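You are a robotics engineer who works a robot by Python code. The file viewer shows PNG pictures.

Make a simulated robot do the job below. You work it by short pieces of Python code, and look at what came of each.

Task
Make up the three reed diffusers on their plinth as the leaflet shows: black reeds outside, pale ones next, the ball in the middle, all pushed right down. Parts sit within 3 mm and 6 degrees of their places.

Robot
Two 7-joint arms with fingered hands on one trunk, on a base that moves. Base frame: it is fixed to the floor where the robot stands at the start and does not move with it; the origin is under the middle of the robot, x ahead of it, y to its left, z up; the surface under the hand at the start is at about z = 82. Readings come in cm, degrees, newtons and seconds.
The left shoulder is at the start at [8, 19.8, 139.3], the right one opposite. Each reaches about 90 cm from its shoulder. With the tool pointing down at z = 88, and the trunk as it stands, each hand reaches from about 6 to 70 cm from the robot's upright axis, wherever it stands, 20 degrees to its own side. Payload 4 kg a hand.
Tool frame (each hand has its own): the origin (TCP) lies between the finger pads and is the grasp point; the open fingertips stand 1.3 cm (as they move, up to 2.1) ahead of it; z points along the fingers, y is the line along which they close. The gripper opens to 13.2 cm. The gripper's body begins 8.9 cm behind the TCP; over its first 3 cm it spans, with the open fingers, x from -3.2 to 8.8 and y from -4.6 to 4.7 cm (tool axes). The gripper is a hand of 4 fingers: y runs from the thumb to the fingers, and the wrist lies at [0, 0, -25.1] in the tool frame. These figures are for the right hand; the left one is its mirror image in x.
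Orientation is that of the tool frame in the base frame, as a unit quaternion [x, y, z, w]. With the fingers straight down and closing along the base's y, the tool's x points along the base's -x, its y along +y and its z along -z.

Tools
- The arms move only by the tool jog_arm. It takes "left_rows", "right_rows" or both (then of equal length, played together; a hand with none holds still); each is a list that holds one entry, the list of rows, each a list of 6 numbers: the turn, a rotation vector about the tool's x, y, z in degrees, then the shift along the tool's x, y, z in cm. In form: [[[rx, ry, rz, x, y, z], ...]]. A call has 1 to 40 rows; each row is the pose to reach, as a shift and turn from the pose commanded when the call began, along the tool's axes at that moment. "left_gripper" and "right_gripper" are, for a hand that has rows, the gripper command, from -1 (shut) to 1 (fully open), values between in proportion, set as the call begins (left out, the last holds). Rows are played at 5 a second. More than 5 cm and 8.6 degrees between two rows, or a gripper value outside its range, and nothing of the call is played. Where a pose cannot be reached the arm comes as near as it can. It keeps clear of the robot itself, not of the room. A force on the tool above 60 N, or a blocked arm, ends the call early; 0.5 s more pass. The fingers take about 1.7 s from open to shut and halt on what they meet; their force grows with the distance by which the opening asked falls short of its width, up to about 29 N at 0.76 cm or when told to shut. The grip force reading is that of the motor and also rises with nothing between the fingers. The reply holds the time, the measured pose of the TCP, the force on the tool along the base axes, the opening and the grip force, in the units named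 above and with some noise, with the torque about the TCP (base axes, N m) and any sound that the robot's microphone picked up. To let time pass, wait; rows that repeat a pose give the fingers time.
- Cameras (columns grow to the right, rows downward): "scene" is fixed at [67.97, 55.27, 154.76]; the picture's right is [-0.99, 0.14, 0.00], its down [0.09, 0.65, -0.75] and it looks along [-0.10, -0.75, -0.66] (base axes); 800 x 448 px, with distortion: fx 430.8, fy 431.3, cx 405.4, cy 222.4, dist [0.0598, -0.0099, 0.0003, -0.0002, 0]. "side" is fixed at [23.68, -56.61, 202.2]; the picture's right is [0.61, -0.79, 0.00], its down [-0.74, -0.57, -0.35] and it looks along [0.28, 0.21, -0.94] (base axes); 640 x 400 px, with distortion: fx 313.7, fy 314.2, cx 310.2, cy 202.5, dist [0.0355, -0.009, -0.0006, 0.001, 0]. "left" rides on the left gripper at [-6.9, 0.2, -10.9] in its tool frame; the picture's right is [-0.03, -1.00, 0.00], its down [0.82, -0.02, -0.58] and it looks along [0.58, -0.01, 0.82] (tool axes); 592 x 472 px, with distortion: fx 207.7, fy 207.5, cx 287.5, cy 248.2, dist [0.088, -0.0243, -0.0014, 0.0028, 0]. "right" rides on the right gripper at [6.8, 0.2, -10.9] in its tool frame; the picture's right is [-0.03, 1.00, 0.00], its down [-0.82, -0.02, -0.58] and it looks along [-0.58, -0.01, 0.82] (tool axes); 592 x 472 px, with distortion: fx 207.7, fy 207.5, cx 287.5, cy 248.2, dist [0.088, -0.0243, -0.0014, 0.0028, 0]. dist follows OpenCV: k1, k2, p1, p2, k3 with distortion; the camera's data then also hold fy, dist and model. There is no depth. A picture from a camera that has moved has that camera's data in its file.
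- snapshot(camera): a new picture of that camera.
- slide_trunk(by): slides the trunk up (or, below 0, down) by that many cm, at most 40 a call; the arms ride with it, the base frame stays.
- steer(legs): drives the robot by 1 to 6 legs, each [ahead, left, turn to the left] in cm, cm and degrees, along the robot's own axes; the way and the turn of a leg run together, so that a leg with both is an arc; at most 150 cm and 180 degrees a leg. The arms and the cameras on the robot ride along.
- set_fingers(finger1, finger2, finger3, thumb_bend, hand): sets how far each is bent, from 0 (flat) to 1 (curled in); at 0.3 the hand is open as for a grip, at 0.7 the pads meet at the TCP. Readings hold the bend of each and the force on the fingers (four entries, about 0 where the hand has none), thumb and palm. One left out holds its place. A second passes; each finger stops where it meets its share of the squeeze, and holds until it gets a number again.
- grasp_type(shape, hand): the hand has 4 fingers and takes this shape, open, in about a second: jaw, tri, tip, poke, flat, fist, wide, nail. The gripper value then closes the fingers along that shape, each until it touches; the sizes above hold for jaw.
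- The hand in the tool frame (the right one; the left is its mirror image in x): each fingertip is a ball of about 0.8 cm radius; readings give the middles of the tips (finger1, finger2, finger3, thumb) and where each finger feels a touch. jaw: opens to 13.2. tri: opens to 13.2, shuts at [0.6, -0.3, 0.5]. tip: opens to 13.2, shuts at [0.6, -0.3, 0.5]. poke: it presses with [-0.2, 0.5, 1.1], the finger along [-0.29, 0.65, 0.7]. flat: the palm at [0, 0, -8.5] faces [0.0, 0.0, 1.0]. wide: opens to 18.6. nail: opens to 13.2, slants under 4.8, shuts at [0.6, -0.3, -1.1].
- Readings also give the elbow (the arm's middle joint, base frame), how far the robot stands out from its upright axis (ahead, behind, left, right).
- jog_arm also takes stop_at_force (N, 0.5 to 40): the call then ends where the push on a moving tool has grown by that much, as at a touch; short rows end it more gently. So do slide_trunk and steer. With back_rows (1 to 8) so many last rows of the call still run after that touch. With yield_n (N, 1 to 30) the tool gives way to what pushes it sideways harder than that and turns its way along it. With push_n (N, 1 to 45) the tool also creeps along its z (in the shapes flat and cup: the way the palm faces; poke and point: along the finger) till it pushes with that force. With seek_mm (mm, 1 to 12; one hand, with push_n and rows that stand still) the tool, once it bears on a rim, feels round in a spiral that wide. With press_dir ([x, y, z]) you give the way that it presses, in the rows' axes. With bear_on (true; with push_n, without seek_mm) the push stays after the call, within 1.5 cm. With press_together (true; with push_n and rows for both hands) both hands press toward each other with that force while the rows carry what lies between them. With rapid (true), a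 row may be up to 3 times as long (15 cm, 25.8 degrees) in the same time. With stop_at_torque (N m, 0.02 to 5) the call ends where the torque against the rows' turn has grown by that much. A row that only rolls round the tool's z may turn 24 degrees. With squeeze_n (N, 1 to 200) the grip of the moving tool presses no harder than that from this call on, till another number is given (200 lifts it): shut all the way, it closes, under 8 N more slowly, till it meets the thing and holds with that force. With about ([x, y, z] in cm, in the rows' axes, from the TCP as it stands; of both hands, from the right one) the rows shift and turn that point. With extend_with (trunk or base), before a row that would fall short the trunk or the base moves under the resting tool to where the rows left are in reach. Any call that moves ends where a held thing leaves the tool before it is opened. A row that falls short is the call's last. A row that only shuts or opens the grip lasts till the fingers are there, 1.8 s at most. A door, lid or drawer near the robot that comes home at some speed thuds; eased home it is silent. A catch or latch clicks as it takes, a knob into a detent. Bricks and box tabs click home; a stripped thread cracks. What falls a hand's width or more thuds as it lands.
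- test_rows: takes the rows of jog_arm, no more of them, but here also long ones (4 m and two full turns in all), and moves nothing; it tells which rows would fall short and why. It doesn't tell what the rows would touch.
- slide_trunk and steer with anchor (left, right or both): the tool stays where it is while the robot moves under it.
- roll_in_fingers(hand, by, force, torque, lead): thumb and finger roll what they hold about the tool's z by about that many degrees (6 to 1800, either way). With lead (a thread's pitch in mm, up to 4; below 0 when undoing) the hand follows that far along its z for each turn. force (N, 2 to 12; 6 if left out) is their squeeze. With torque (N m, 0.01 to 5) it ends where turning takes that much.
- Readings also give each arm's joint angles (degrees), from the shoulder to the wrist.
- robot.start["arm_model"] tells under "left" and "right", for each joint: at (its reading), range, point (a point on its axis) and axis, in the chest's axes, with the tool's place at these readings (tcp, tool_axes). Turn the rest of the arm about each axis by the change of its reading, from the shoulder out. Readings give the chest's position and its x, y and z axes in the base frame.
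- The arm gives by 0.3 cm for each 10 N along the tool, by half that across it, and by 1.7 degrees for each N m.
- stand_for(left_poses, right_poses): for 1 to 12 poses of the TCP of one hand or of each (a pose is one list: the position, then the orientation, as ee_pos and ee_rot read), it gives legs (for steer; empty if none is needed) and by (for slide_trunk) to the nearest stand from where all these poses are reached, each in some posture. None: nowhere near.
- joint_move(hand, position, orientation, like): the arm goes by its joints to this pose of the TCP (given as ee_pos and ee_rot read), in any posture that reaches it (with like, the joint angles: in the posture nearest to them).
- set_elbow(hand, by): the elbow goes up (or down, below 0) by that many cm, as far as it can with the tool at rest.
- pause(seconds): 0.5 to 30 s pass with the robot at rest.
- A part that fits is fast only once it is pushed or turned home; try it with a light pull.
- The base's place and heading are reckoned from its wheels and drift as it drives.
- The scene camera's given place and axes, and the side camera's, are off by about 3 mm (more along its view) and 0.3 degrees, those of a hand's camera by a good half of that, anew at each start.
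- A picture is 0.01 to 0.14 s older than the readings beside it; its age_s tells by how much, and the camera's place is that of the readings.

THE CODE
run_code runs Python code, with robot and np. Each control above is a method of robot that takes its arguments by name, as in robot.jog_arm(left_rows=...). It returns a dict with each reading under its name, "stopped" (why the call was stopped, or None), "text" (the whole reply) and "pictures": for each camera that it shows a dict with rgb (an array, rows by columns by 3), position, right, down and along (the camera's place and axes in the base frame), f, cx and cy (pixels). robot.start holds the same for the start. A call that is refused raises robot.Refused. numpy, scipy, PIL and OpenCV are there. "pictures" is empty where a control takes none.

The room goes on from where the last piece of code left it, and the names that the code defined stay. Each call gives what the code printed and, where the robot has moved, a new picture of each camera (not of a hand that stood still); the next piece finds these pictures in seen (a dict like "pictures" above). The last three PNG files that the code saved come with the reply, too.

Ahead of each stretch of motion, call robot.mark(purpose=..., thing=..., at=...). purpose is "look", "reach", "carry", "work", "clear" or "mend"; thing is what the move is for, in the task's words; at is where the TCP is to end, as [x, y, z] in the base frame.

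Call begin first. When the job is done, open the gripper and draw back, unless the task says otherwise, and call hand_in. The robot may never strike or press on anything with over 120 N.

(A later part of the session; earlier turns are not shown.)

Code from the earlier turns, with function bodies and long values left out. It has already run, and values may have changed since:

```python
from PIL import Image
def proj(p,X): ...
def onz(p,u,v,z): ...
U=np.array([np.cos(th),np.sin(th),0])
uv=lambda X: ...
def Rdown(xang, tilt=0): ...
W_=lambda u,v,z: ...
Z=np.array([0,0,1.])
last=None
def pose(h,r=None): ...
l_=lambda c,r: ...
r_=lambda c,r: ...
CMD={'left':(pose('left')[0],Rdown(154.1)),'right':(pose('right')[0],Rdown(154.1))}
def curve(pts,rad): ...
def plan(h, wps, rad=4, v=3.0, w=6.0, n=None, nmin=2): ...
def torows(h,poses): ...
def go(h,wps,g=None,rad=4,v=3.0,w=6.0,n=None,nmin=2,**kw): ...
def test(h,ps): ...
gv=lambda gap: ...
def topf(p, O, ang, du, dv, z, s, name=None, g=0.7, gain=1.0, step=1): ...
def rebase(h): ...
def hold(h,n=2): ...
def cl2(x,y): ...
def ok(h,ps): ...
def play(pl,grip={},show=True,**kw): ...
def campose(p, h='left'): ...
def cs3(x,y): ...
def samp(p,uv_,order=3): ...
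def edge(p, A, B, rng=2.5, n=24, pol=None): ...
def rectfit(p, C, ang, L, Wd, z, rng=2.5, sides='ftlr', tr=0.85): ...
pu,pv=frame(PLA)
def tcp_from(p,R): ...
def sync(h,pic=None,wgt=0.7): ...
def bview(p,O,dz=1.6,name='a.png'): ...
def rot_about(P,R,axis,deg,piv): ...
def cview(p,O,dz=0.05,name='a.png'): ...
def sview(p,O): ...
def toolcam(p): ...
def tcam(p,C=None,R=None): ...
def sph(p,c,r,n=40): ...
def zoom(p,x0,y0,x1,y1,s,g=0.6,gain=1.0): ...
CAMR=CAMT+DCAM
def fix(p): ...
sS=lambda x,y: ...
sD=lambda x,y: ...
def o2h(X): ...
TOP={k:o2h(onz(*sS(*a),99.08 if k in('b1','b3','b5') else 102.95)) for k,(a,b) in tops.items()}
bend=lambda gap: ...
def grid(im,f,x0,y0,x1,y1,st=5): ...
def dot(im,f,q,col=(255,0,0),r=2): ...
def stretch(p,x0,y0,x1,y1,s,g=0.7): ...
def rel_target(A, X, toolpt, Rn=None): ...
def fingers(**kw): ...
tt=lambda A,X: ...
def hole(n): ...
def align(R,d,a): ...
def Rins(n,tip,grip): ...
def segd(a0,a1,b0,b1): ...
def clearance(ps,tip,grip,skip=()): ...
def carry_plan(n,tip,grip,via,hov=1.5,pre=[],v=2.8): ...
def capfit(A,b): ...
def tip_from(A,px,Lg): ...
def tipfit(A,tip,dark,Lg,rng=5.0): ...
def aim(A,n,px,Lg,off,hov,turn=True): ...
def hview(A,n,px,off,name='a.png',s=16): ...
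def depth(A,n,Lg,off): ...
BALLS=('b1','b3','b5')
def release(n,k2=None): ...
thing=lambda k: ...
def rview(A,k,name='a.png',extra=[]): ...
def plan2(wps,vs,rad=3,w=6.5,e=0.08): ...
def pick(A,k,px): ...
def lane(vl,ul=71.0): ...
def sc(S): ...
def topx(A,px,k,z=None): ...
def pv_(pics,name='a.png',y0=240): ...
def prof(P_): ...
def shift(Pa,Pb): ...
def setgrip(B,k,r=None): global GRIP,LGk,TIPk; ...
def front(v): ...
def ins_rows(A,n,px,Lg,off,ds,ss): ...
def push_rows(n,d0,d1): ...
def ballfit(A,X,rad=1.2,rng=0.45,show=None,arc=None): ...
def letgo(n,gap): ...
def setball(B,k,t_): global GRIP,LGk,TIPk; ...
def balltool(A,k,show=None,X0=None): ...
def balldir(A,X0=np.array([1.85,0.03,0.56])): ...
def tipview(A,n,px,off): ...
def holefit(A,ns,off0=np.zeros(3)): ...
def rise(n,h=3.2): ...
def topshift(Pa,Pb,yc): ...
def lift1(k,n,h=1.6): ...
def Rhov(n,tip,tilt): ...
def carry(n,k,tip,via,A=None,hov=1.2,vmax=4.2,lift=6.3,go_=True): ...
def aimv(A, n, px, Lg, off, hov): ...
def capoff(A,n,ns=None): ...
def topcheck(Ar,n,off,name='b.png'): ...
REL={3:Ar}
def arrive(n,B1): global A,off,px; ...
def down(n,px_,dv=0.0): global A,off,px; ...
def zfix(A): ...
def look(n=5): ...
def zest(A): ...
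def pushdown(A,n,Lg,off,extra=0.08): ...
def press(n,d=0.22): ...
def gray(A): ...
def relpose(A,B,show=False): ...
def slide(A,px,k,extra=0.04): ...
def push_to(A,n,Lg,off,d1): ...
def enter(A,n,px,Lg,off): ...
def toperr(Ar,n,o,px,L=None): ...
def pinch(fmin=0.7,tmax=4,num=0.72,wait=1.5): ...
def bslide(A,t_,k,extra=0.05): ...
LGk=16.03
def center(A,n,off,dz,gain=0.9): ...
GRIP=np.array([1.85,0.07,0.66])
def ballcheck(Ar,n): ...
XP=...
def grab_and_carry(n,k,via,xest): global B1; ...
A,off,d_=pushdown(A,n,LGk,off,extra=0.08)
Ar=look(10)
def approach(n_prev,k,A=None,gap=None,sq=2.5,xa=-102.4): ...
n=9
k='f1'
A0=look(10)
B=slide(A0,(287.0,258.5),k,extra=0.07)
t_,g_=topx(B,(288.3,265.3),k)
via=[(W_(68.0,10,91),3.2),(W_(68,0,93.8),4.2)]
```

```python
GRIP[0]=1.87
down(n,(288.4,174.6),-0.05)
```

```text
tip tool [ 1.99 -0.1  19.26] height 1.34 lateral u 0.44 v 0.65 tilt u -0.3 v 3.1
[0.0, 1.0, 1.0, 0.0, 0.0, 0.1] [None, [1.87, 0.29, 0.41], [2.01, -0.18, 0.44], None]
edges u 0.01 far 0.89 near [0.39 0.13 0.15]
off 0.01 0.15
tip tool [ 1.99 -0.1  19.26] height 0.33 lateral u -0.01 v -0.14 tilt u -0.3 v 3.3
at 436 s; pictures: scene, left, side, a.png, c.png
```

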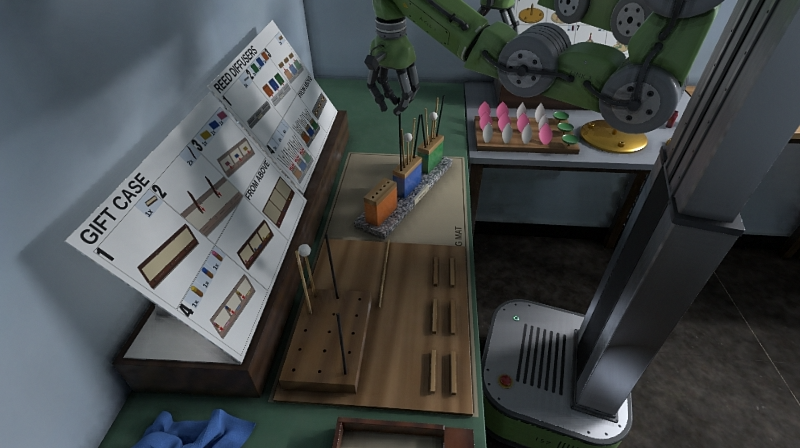

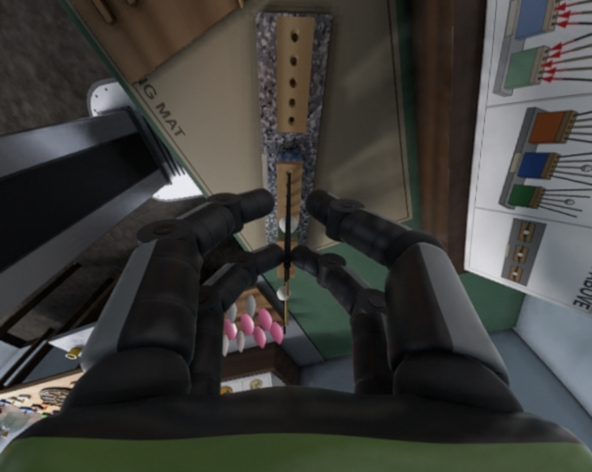

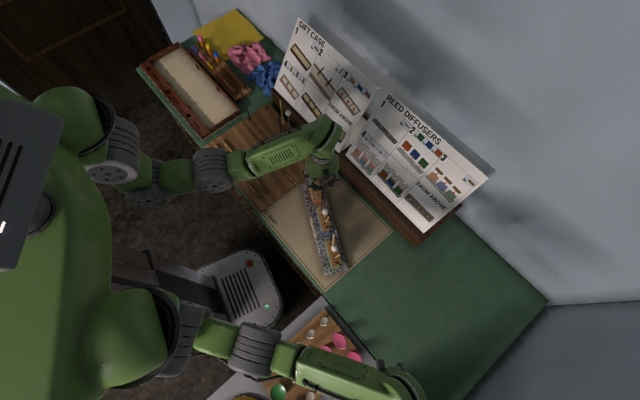

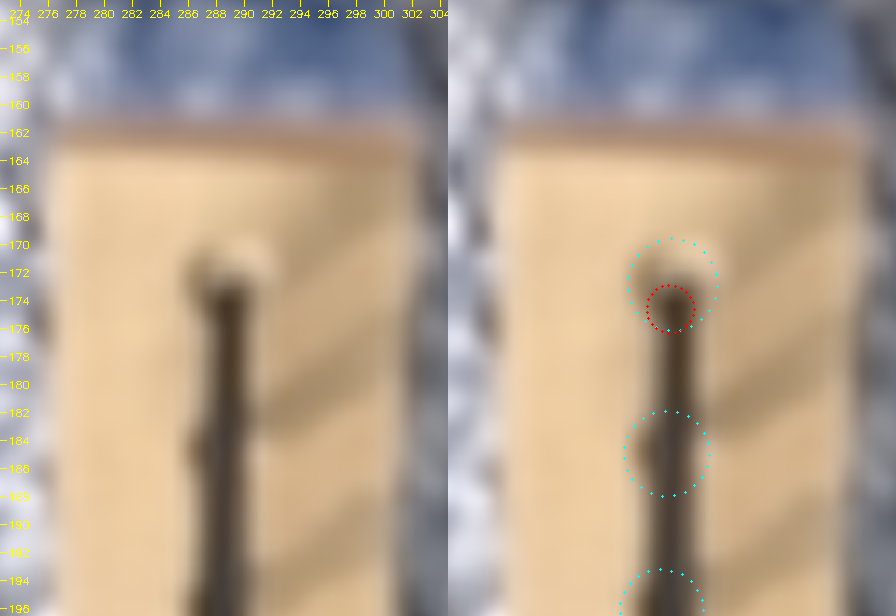

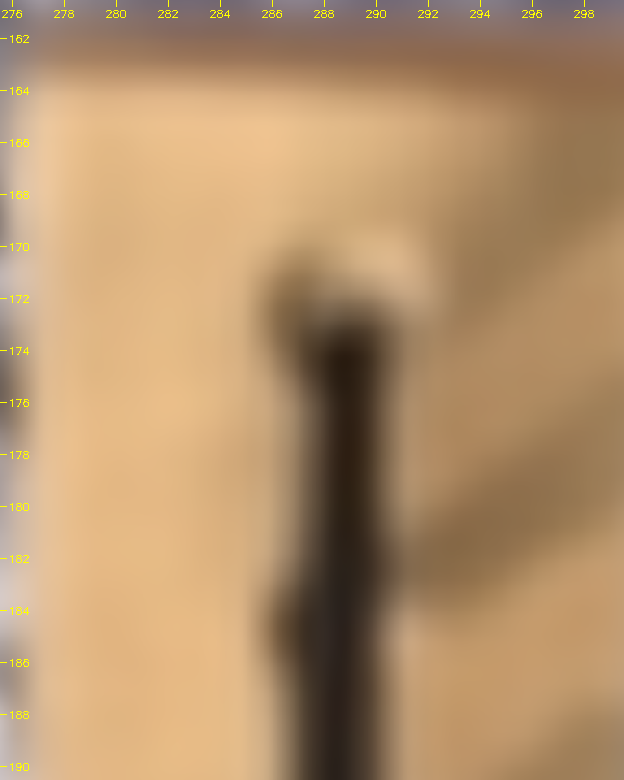

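```python
px=np.array([288.8,174.3])
Aprev=A;A,off=enter(A,n,px,LGk,off+0.04*pu);pv_([Aprev,A],'b.png',y0=244)
```

```text
None [0.1, 0.9, 1.1, 0.1, 0.0, 0.0] [None, [1.94, 0.26, 0.4], [1.92, -0.16, 0.45], None]
edges u -0.04 far 0.15 near [0.19 0.2  0.17]
off -0.04 0.19
depth 1.81 grip lateral u -0.04 t 0.10
at 438 s; pictures: scene, left, side, a.png, b.png
```

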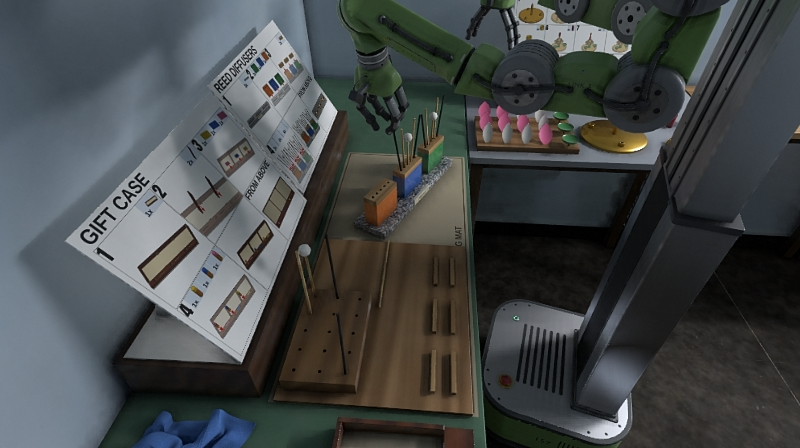

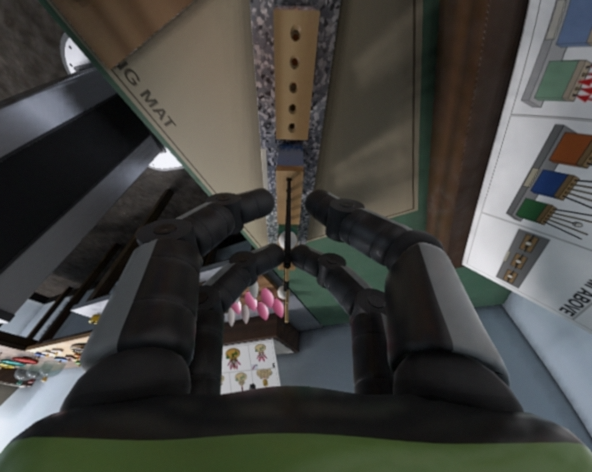

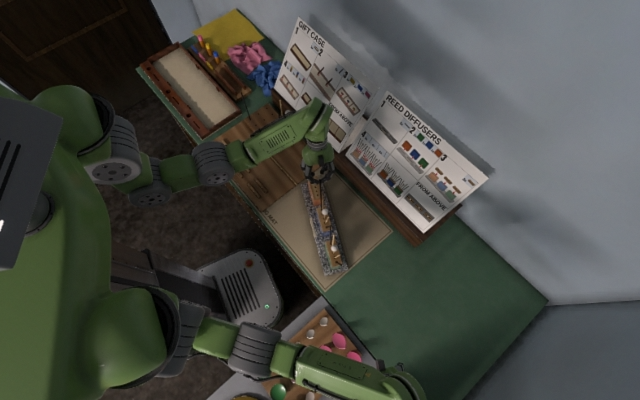

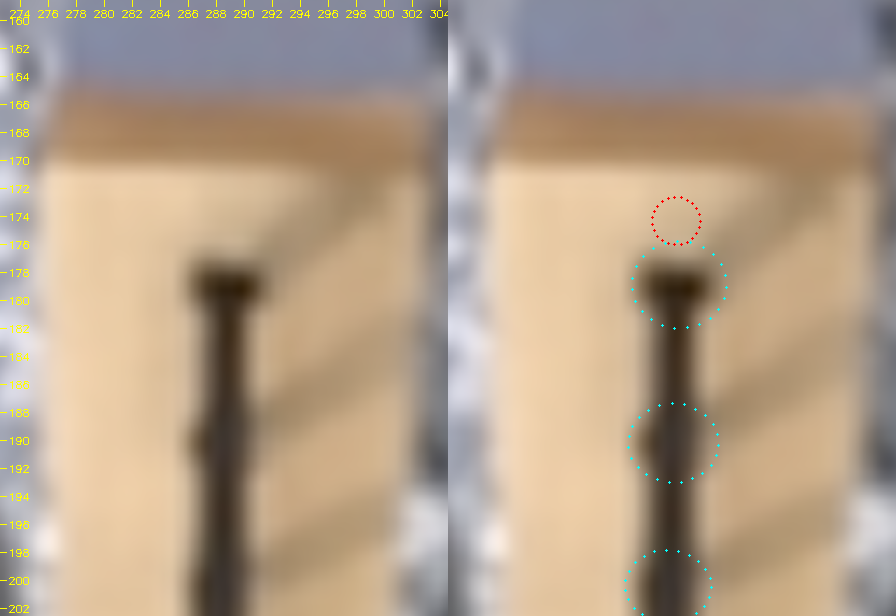

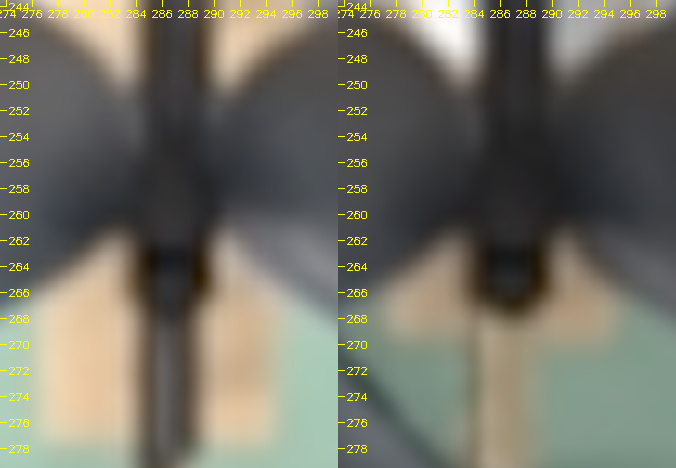

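```python
GRIP[0]=1.91
Aprev=A;A,off,d_=pushdown(A,n,LGk,off-0.08*pv,extra=0.08);pv_([Aprev,A],'b.png',y0=244)
```

```text
None [0.0, 1.1, 1.2, 0.1, 0.0, 0.0] [None, [1.9, 0.26, 0.37], [1.85, -0.17, 0.39], None] [0.0, 0.5, 0.8]
edges u 0.13 far 0.00 near [0.04 0.06 0.09]
off 0.13 0.06
depth 8.49 grip lateral u -0.11 t -0.20
at 442 s; pictures: scene, left, side, b.png
```

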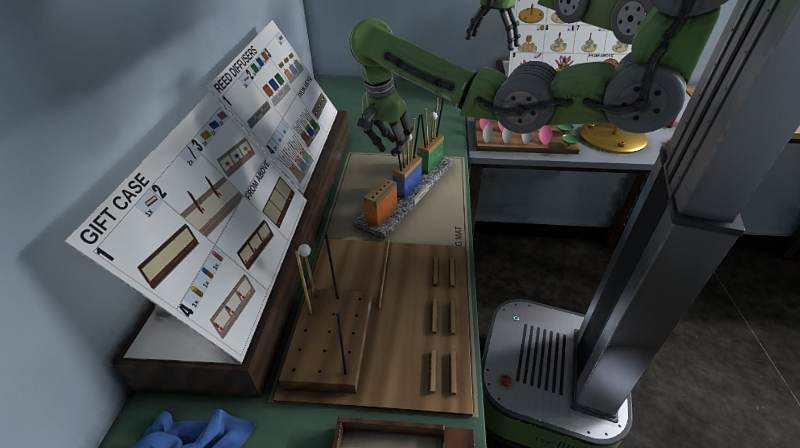

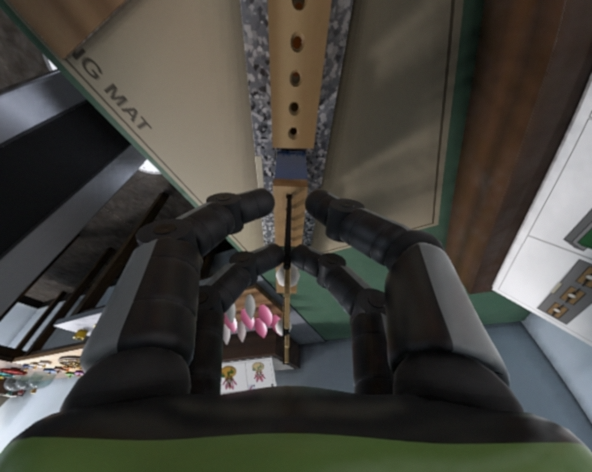

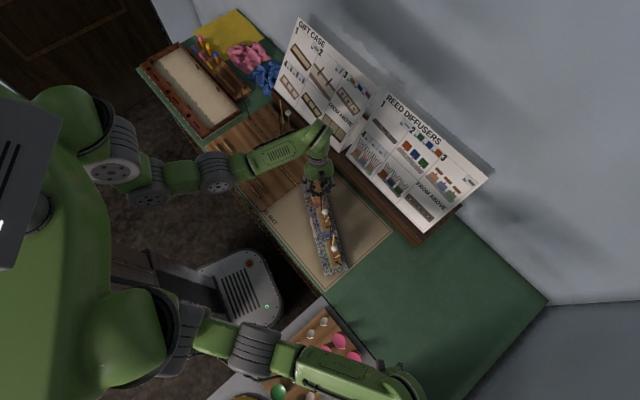

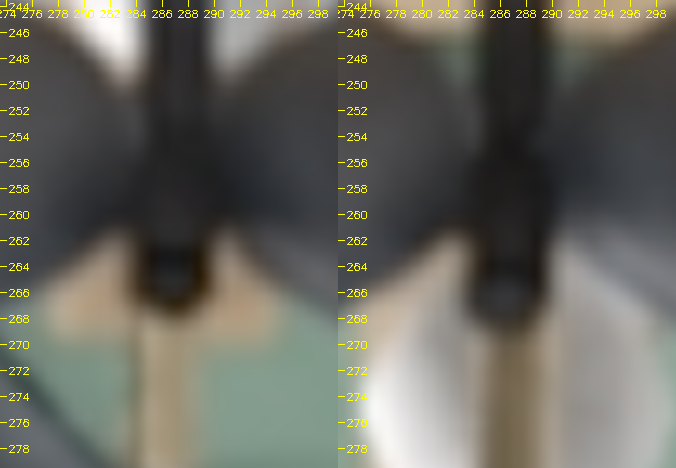

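```python
letgo(n,1.6);Ar=look(10);o=capoff(Ar,n)-0.08*pv;topcheck(Ar,n,o);REL[n]=Ar
n=10;k='m1'
r=approach(9,k,Ar,xa=-117)
A0=look(10);rview(A0,k);print(A0['tcp'],last['left_fingertips'],last.get('left_touch'))
```

```text
let go 442.3 1.4 [0.0, 0.0, 0.2, 0.0, 0.1, 0.0] None
edges u -0.03 far -0.01 near [0.09 0.07 0.06]
off -0.03 0.07
model top px [289.2  266.14]
left t 446.8 stop None P [ 74.8   -0.18 102.43] xang -116.6 z [0.0006, 0.0028, -1.0] F [0.6, 0.6, -0.4] gap 1.48 grip 0.0 q [27.3, 9.6, 62.3, 29.9, 134.8, 127.0, -73.2]
   err [0.12 0.11 0.17] [ 0.16 -0.04  0.44]
top px [283.27 254.26]
[ 74.74  -0.28 102.44] [[-1.79, 1.61, 0.52], [1.78, 1.54, 0.5], [1.82, -1.49, 0.47], [-1.9, -1.65, 0.62]] None
at 447 s; pictures: scene, left, side, b.png, a.png
```

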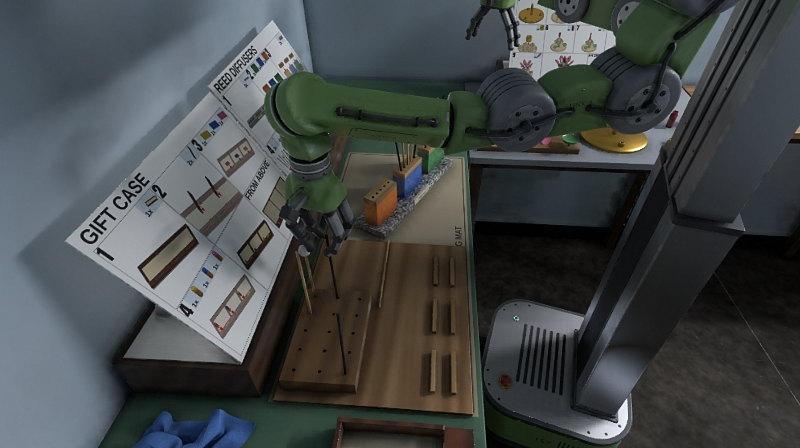

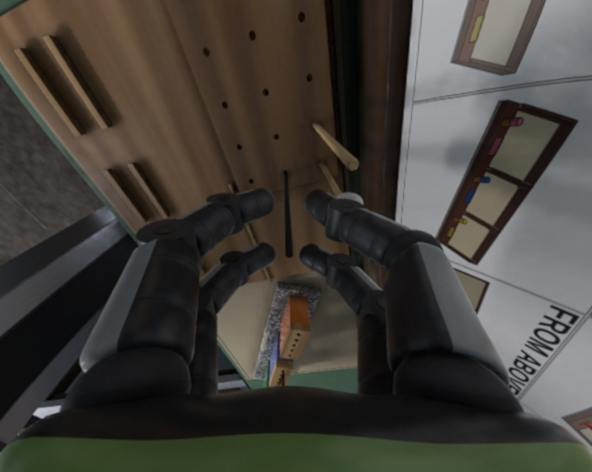

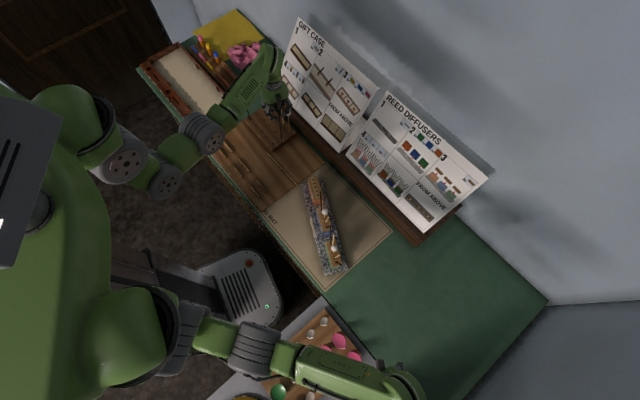

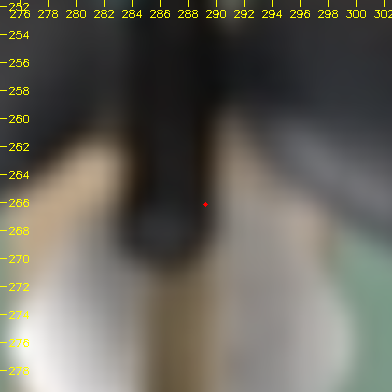

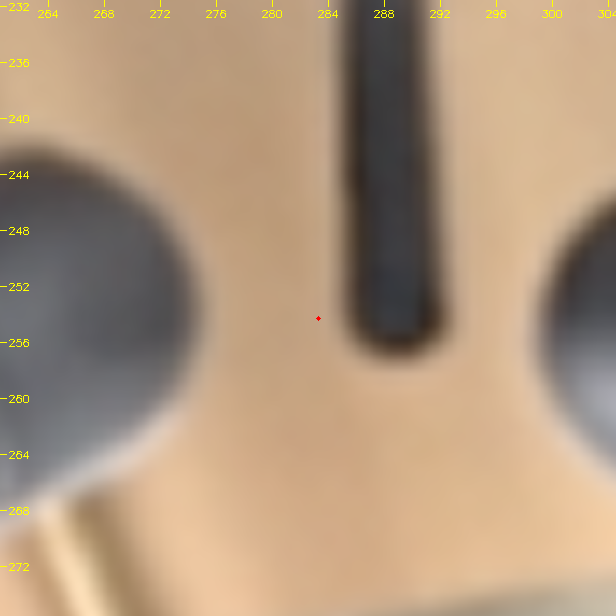

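```python
def slide(A,px,k,extra=0.04,dz=0.0):
    t_,g_=topx(A,px,k);P,R=CMD['left'];dx=g_[0]-XP
    Pn=P+R@np.array([dx+(-extra if dx<0 else extra),g_[1]-0.02,dz])
    go('left',[(Pn,R)],v=0.6,show=False,nmin=2 if abs(dx)>0.3 else 1)
    B=look(10);z1=relpose(A,B)[2];nz=A.get('nz',1);z=(nz*z1+B['tcp'][2])/(nz+1);print('z chained %.2f read %.2f'%(z1,B['tcp'][2]))
    d=z-B['tcp'][2];B['tcp']=B['tcp']+d*Z;B['position']=B['position']+d*Z;B['nz']=nz+1
    q=proj(tcam(B,CAMR),np.array([XP-(g_[0]-t_[0]),0.02,z-TOP[k][2]]))
    x0,y0=272,246;im,f=stretch(B,x0,y0,x0+32,y0+32,22);grid(im,f,x0,y0,x0+32,y0+32,2);dot(im,f,q,(0,255,0),3);Image.fromarray(im).save('a.png')
    print('z %.2f target px'%z,q);return B
XP=1.78
B=slide(A0,(288.9,254.3),k,extra=0.07,dz=0.2)
```

```text
top in tool [ 1.13 -0.05 -0.47] at pinch [ 1.11 -0.03  0.45] z 102.44
n 40 med res 0.06 dcam [-0.01 -0.09  0.11] rot [ 0.14 -0.03 -0.  ] sd z 0.030
z chained 102.12 read 102.03
z 102.07 target px [287.56 266.4 ]
at 448 s; pictures: scene, left, side, a.png
```

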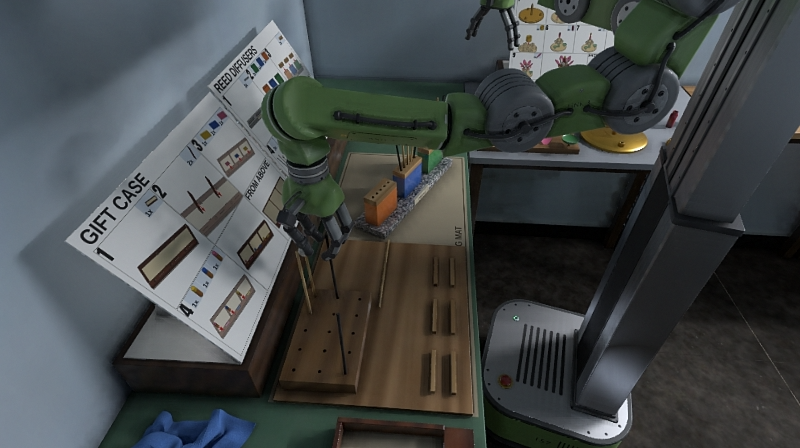

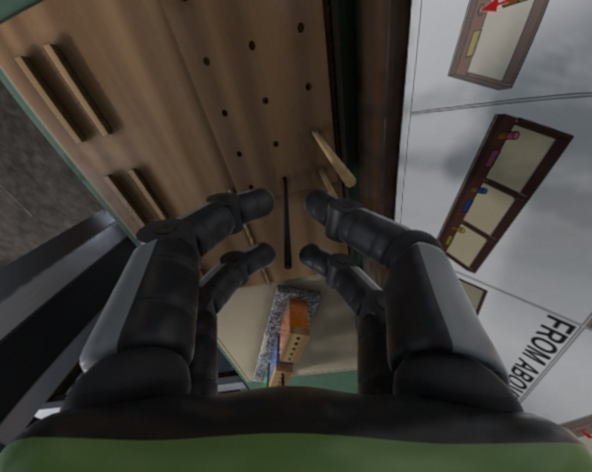

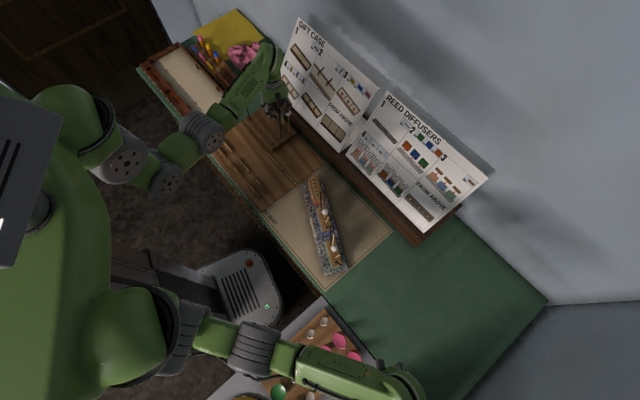

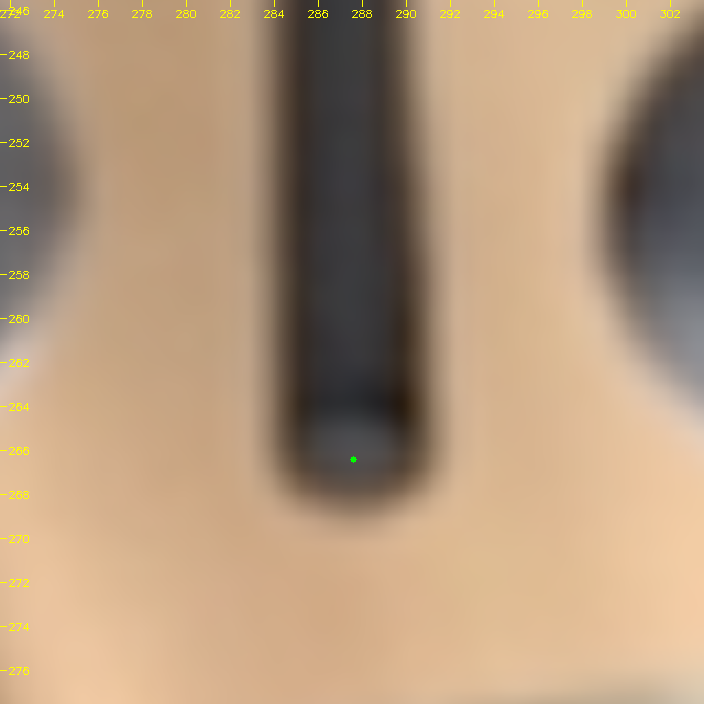

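```python
t_,g_=topx(B,(287.5,266.2),k)
via=[(W_(72.3,10,91),3.2),(W_(71,-2,94.0),4.2)]
grab_and_carry(n,k,via,g_[0])
```

```text
top in tool [ 1.78  0.02 -0.84] at pinch [1.76 0.05 0.45] z 102.07
pinch 450.4 0 [0.0, 1.3, 1.3, 0.0, 0.0, 0.0] [[1.76, 0.96, 0.38], [1.78, -0.92, 0.39]] [None, [1.75, 0.28, 0.41], [1.92, -0.2, 0.41], None]
x 1.802
grip [1.83 0.02 0.46] LG 18.65 tip [ 1.53  0.42 19.1 ]
17 {'caps': 1.2, 9: 2.57, 'b1': 2.96, 'b2': 5.29}
left t 455.0 stop None P [ 61.23 -30.36 112.2 ] xang -127.1 z [0.0153, 0.0322, -0.9994] F [0.1, 0.1, 0.4] gap 1.7 grip 0.7 q [-12.9, 1.8, 82.2, 29.8, 114.7, 151.6, -62.4]
   err [-0.14 -0.36  0.16] [0.09 0.38 0.43]
    ['left_touch: [-, [1.71, 0.22, 0.38], [1.85, -0.15, 0.42], -]']
[0.1, 1.0, 1.1, 0.0, 0.0, 0.1] [None, [1.71, 0.22, 0.38], [1.85, -0.15, 0.42], None]
edges u 0.06 far -0.13 near [0.07 0.07 0.08]
holes [11, 12, 13, 14] [[0.02, -0.01], [0.06, 0.0], [0.05, -0.03], [0.01, -0.01]]
off 0.08 0.02
pred tip px [287.8  171.44]
fit [286.43 173.64]
at 455 s; pictures: scene, left, side, a.png, c.png, b.png
```

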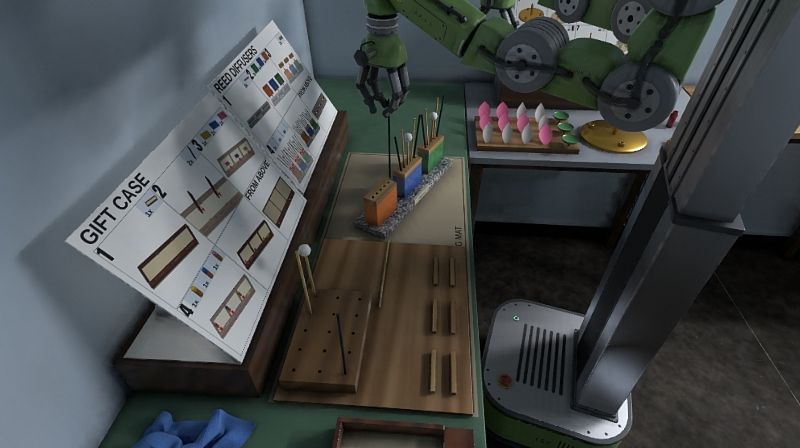

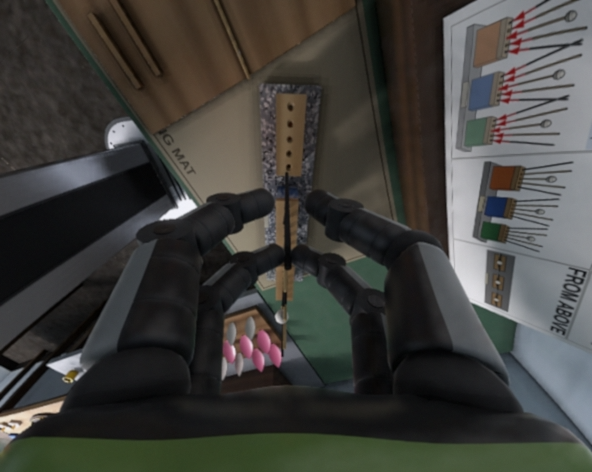

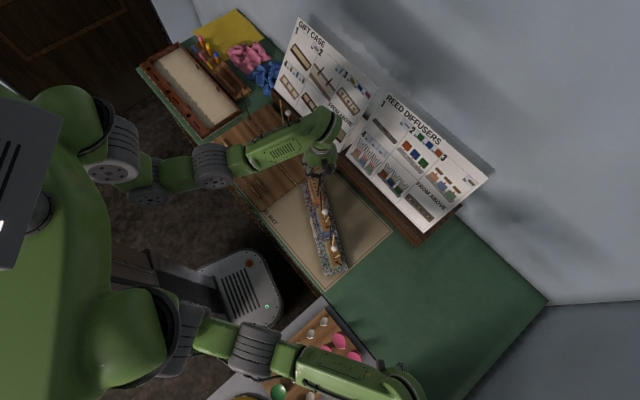

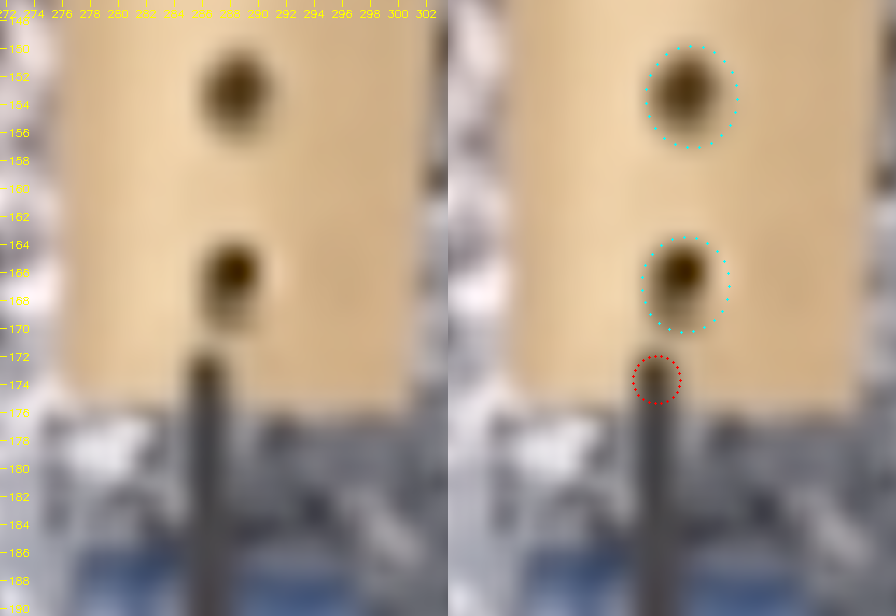

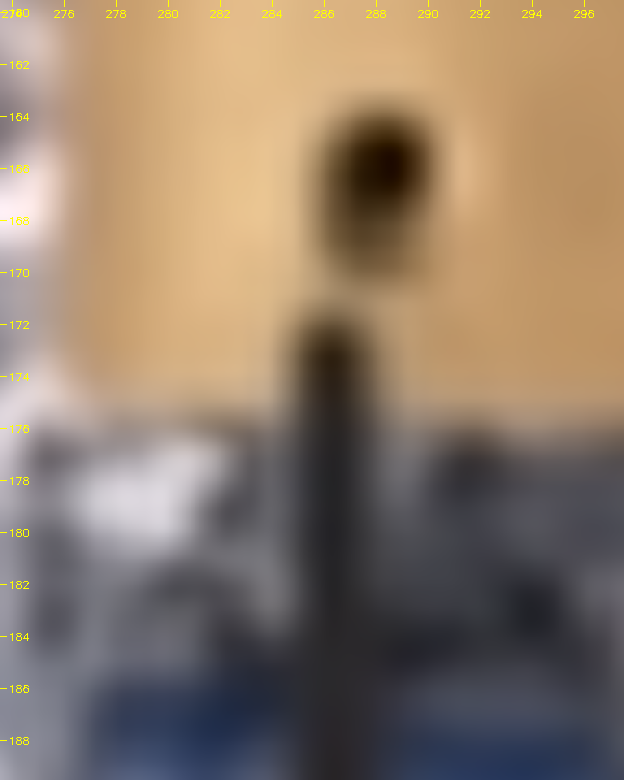

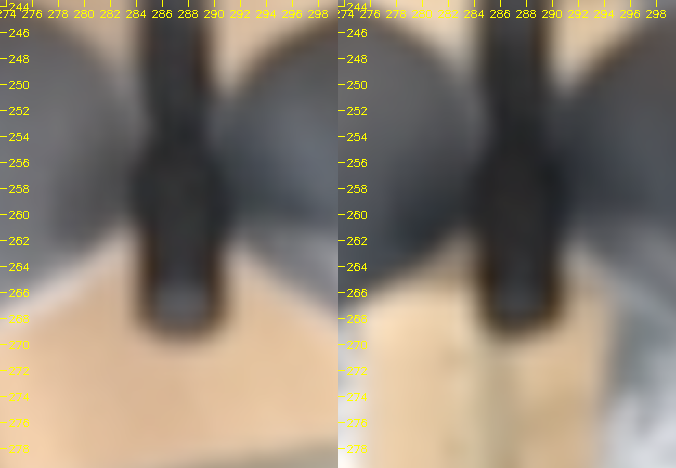

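```python
down(n,(286.3,173.3))
```

```text
tip tool [ 1.78  0.2  19.11] height 1.41 lateral u -0.31 v -0.48 tilt u 0.9 v -2.1
[0.0, 1.1, 1.2, 0.0, 0.1, 0.0] [None, [1.86, 0.31, 0.43], [1.9, -0.21, 0.39], None]
edges u 0.04 far -0.10 near [0.16 0.18 0.21]
holes [11, 12, 13, 14] [[0.22, 0.1], [0.19, 0.12], [0.17, 0.1], [0.16, 0.08]]
off 0.15 0.13
tip tool [ 1.78  0.2  19.11] height 0.36 lateral u 0.18 v 0.27 tilt u 0.7 v -2.3
at 456 s; pictures: scene, left, side, a.png, c.png
```

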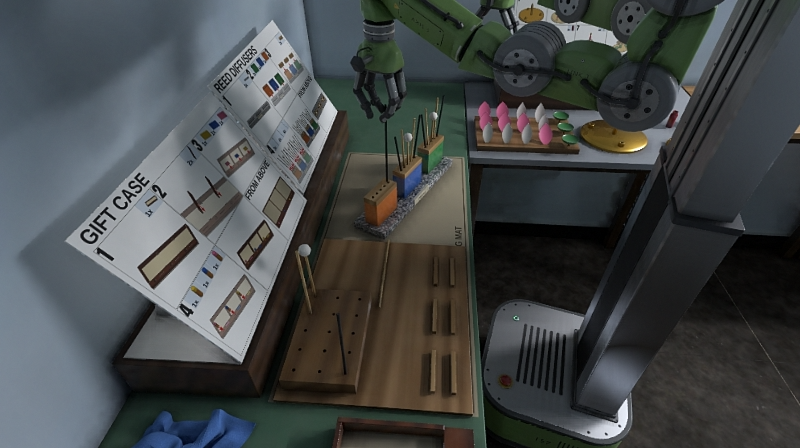

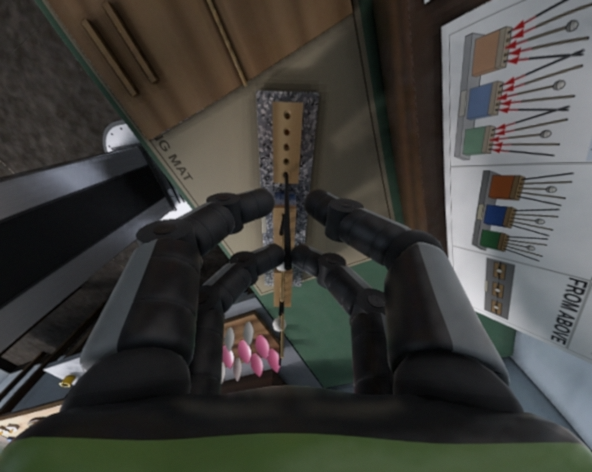

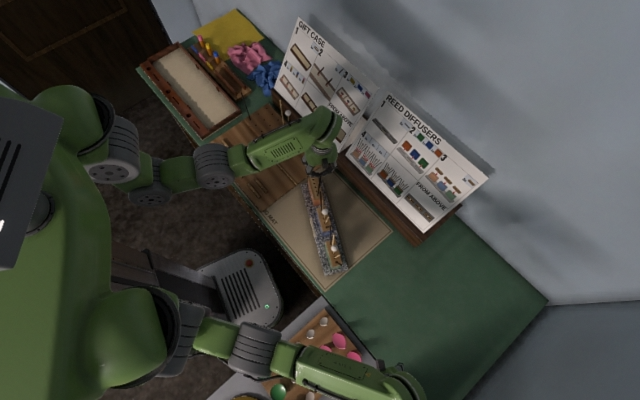

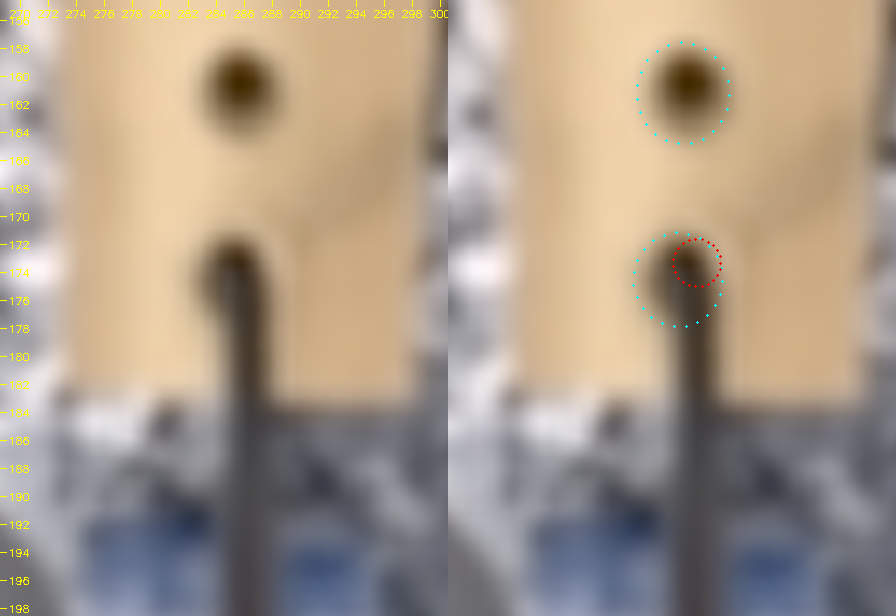

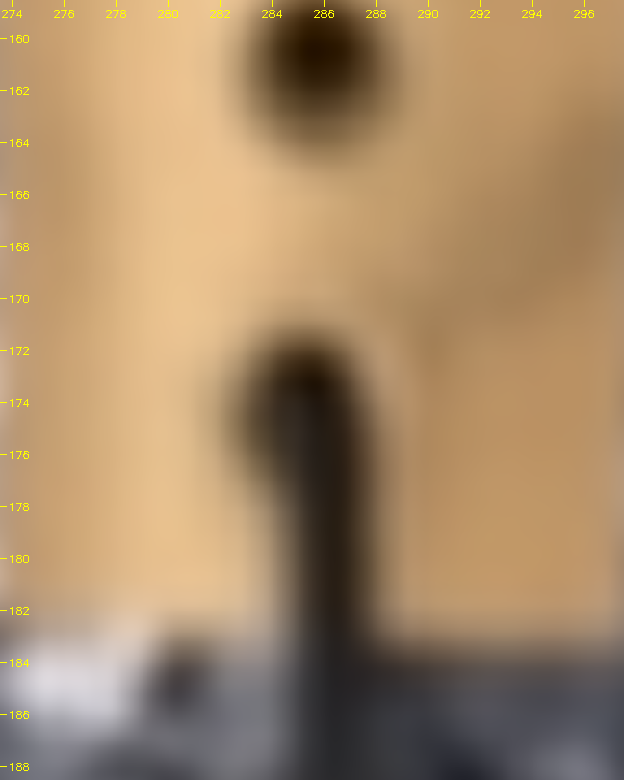

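```python
_capoff=capoff
def capoff(A,n,ns=None):
    o=_capoff(A,n,ns);ns=list(range(n+1,5*(n//5)+5)) if ns is None else ns
    if n>=10 and ns:
        h=holefit(A,ns,o).mean(0);o=(h[0]+0.03)*pu+(h[1]+0.03)*pv;print('off(holes) %.2f %.2f'%(o@pu,o@pv))
    return o
off=capoff(A,n);px=np.array([286.1,173.5])
Aprev=A;A,off=enter(A,n,px,LGk,off);pv_([Aprev,A],'b.png',y0=244)
```

```text
edges u 0.04 far -0.10 near [0.16 0.18 0.21]
holes [11, 12, 13, 14] [[0.22, 0.1], [0.19, 0.12], [0.17, 0.1], [0.16, 0.08]]
off 0.15 0.13
holes [11, 12, 13, 14] [[0.22, 0.1], [0.19, 0.12], [0.17, 0.1], [0.16, 0.08]]
off(holes) 0.22 0.13
None [0.1, 1.1, 1.1, 0.0, 0.0, 0.0] [None, [1.85, 0.25, 0.46], [1.92, -0.24, 0.4], None]
edges u -0.07 far -0.10 near [ 0.02  0.01 -0.  ]
holes [11, 12, 13, 14] [[-0.07, -0.02], [-0.09, -0.04], [-0.1, -0.04], [-0.09, -0.06]]
off -0.04 -0.01
holes [11, 12, 13, 14] [[-0.07, -0.02], [-0.09, -0.04], [-0.1, -0.04], [-0.09, -0.06]]
off(holes) -0.06 -0.01
depth 1.75 grip lateral u 0.18 t 0.31
at 458 s; pictures: scene, left, side, a.png, b.png
```

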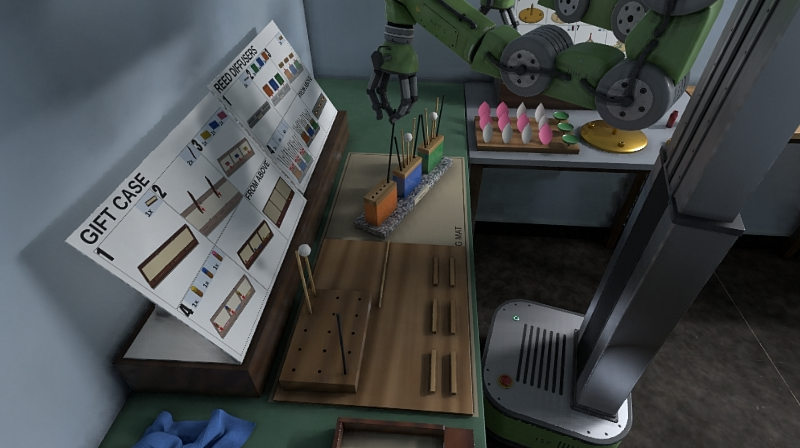

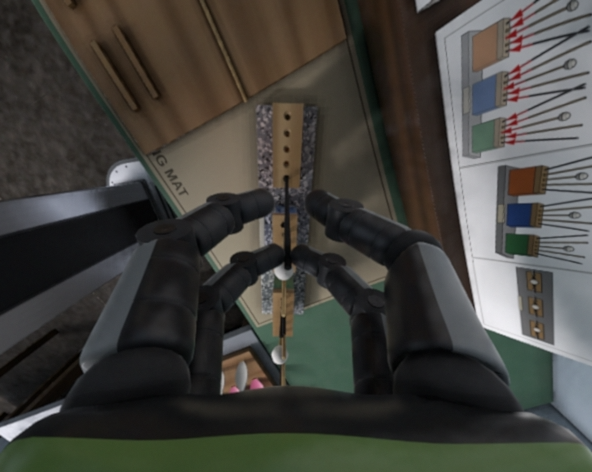

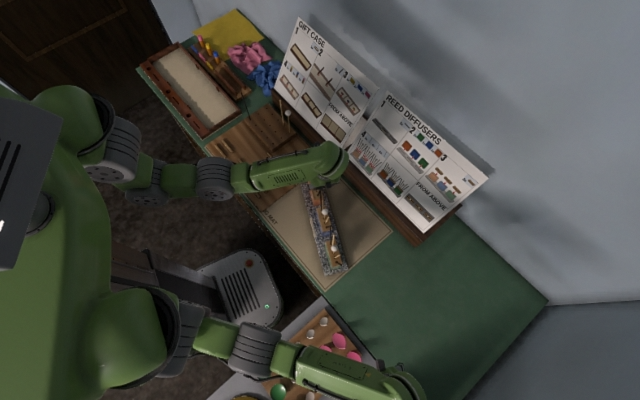

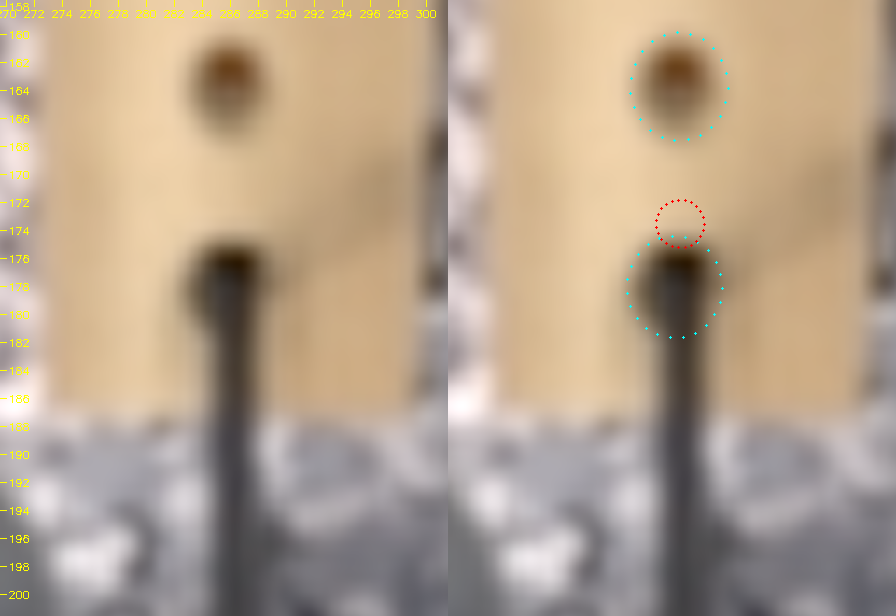

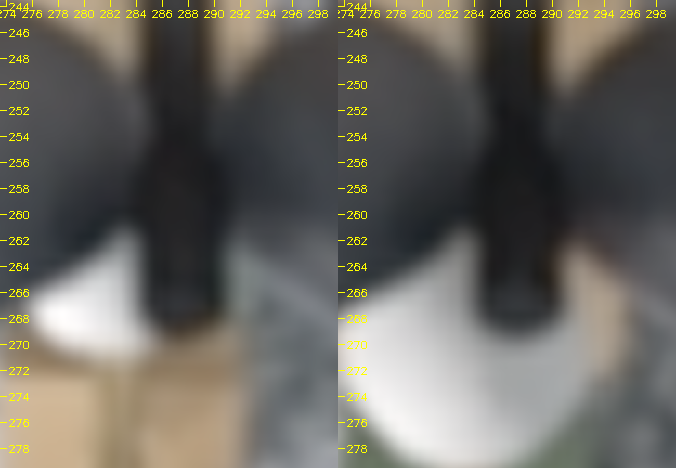

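```python
GRIP[0]=1.85
Aprev=A;A,off,d_=pushdown(A,n,LGk,off+0.1*pv,extra=0.1);pv_([Aprev,A],'b.png',y0=244)
```

```text
None [0.1, 1.4, 1.2, 0.1, 0.1, 0.0] [None, [1.86, 0.37, 0.42], [1.93, -0.23, 0.41], None] [-0.3, -0.4, -0.1]
edges u 0.03 far -0.23 near [-0.06 -0.07 -0.08]
holes [11, 12, 13, 14] [[-0.01, -0.14], [-0.0, -0.15], [-0.01, -0.14], [-0.01, -0.14]]
off 0.05 -0.11
holes [11, 12, 13, 14] [[-0.01, -0.14], [-0.0, -0.15], [-0.01, -0.14], [-0.01, -0.14]]
off(holes) 0.02 -0.11
depth 8.46 grip lateral u -0.16 t 0.25
at 462 s; pictures: scene, left, side, b.png
```

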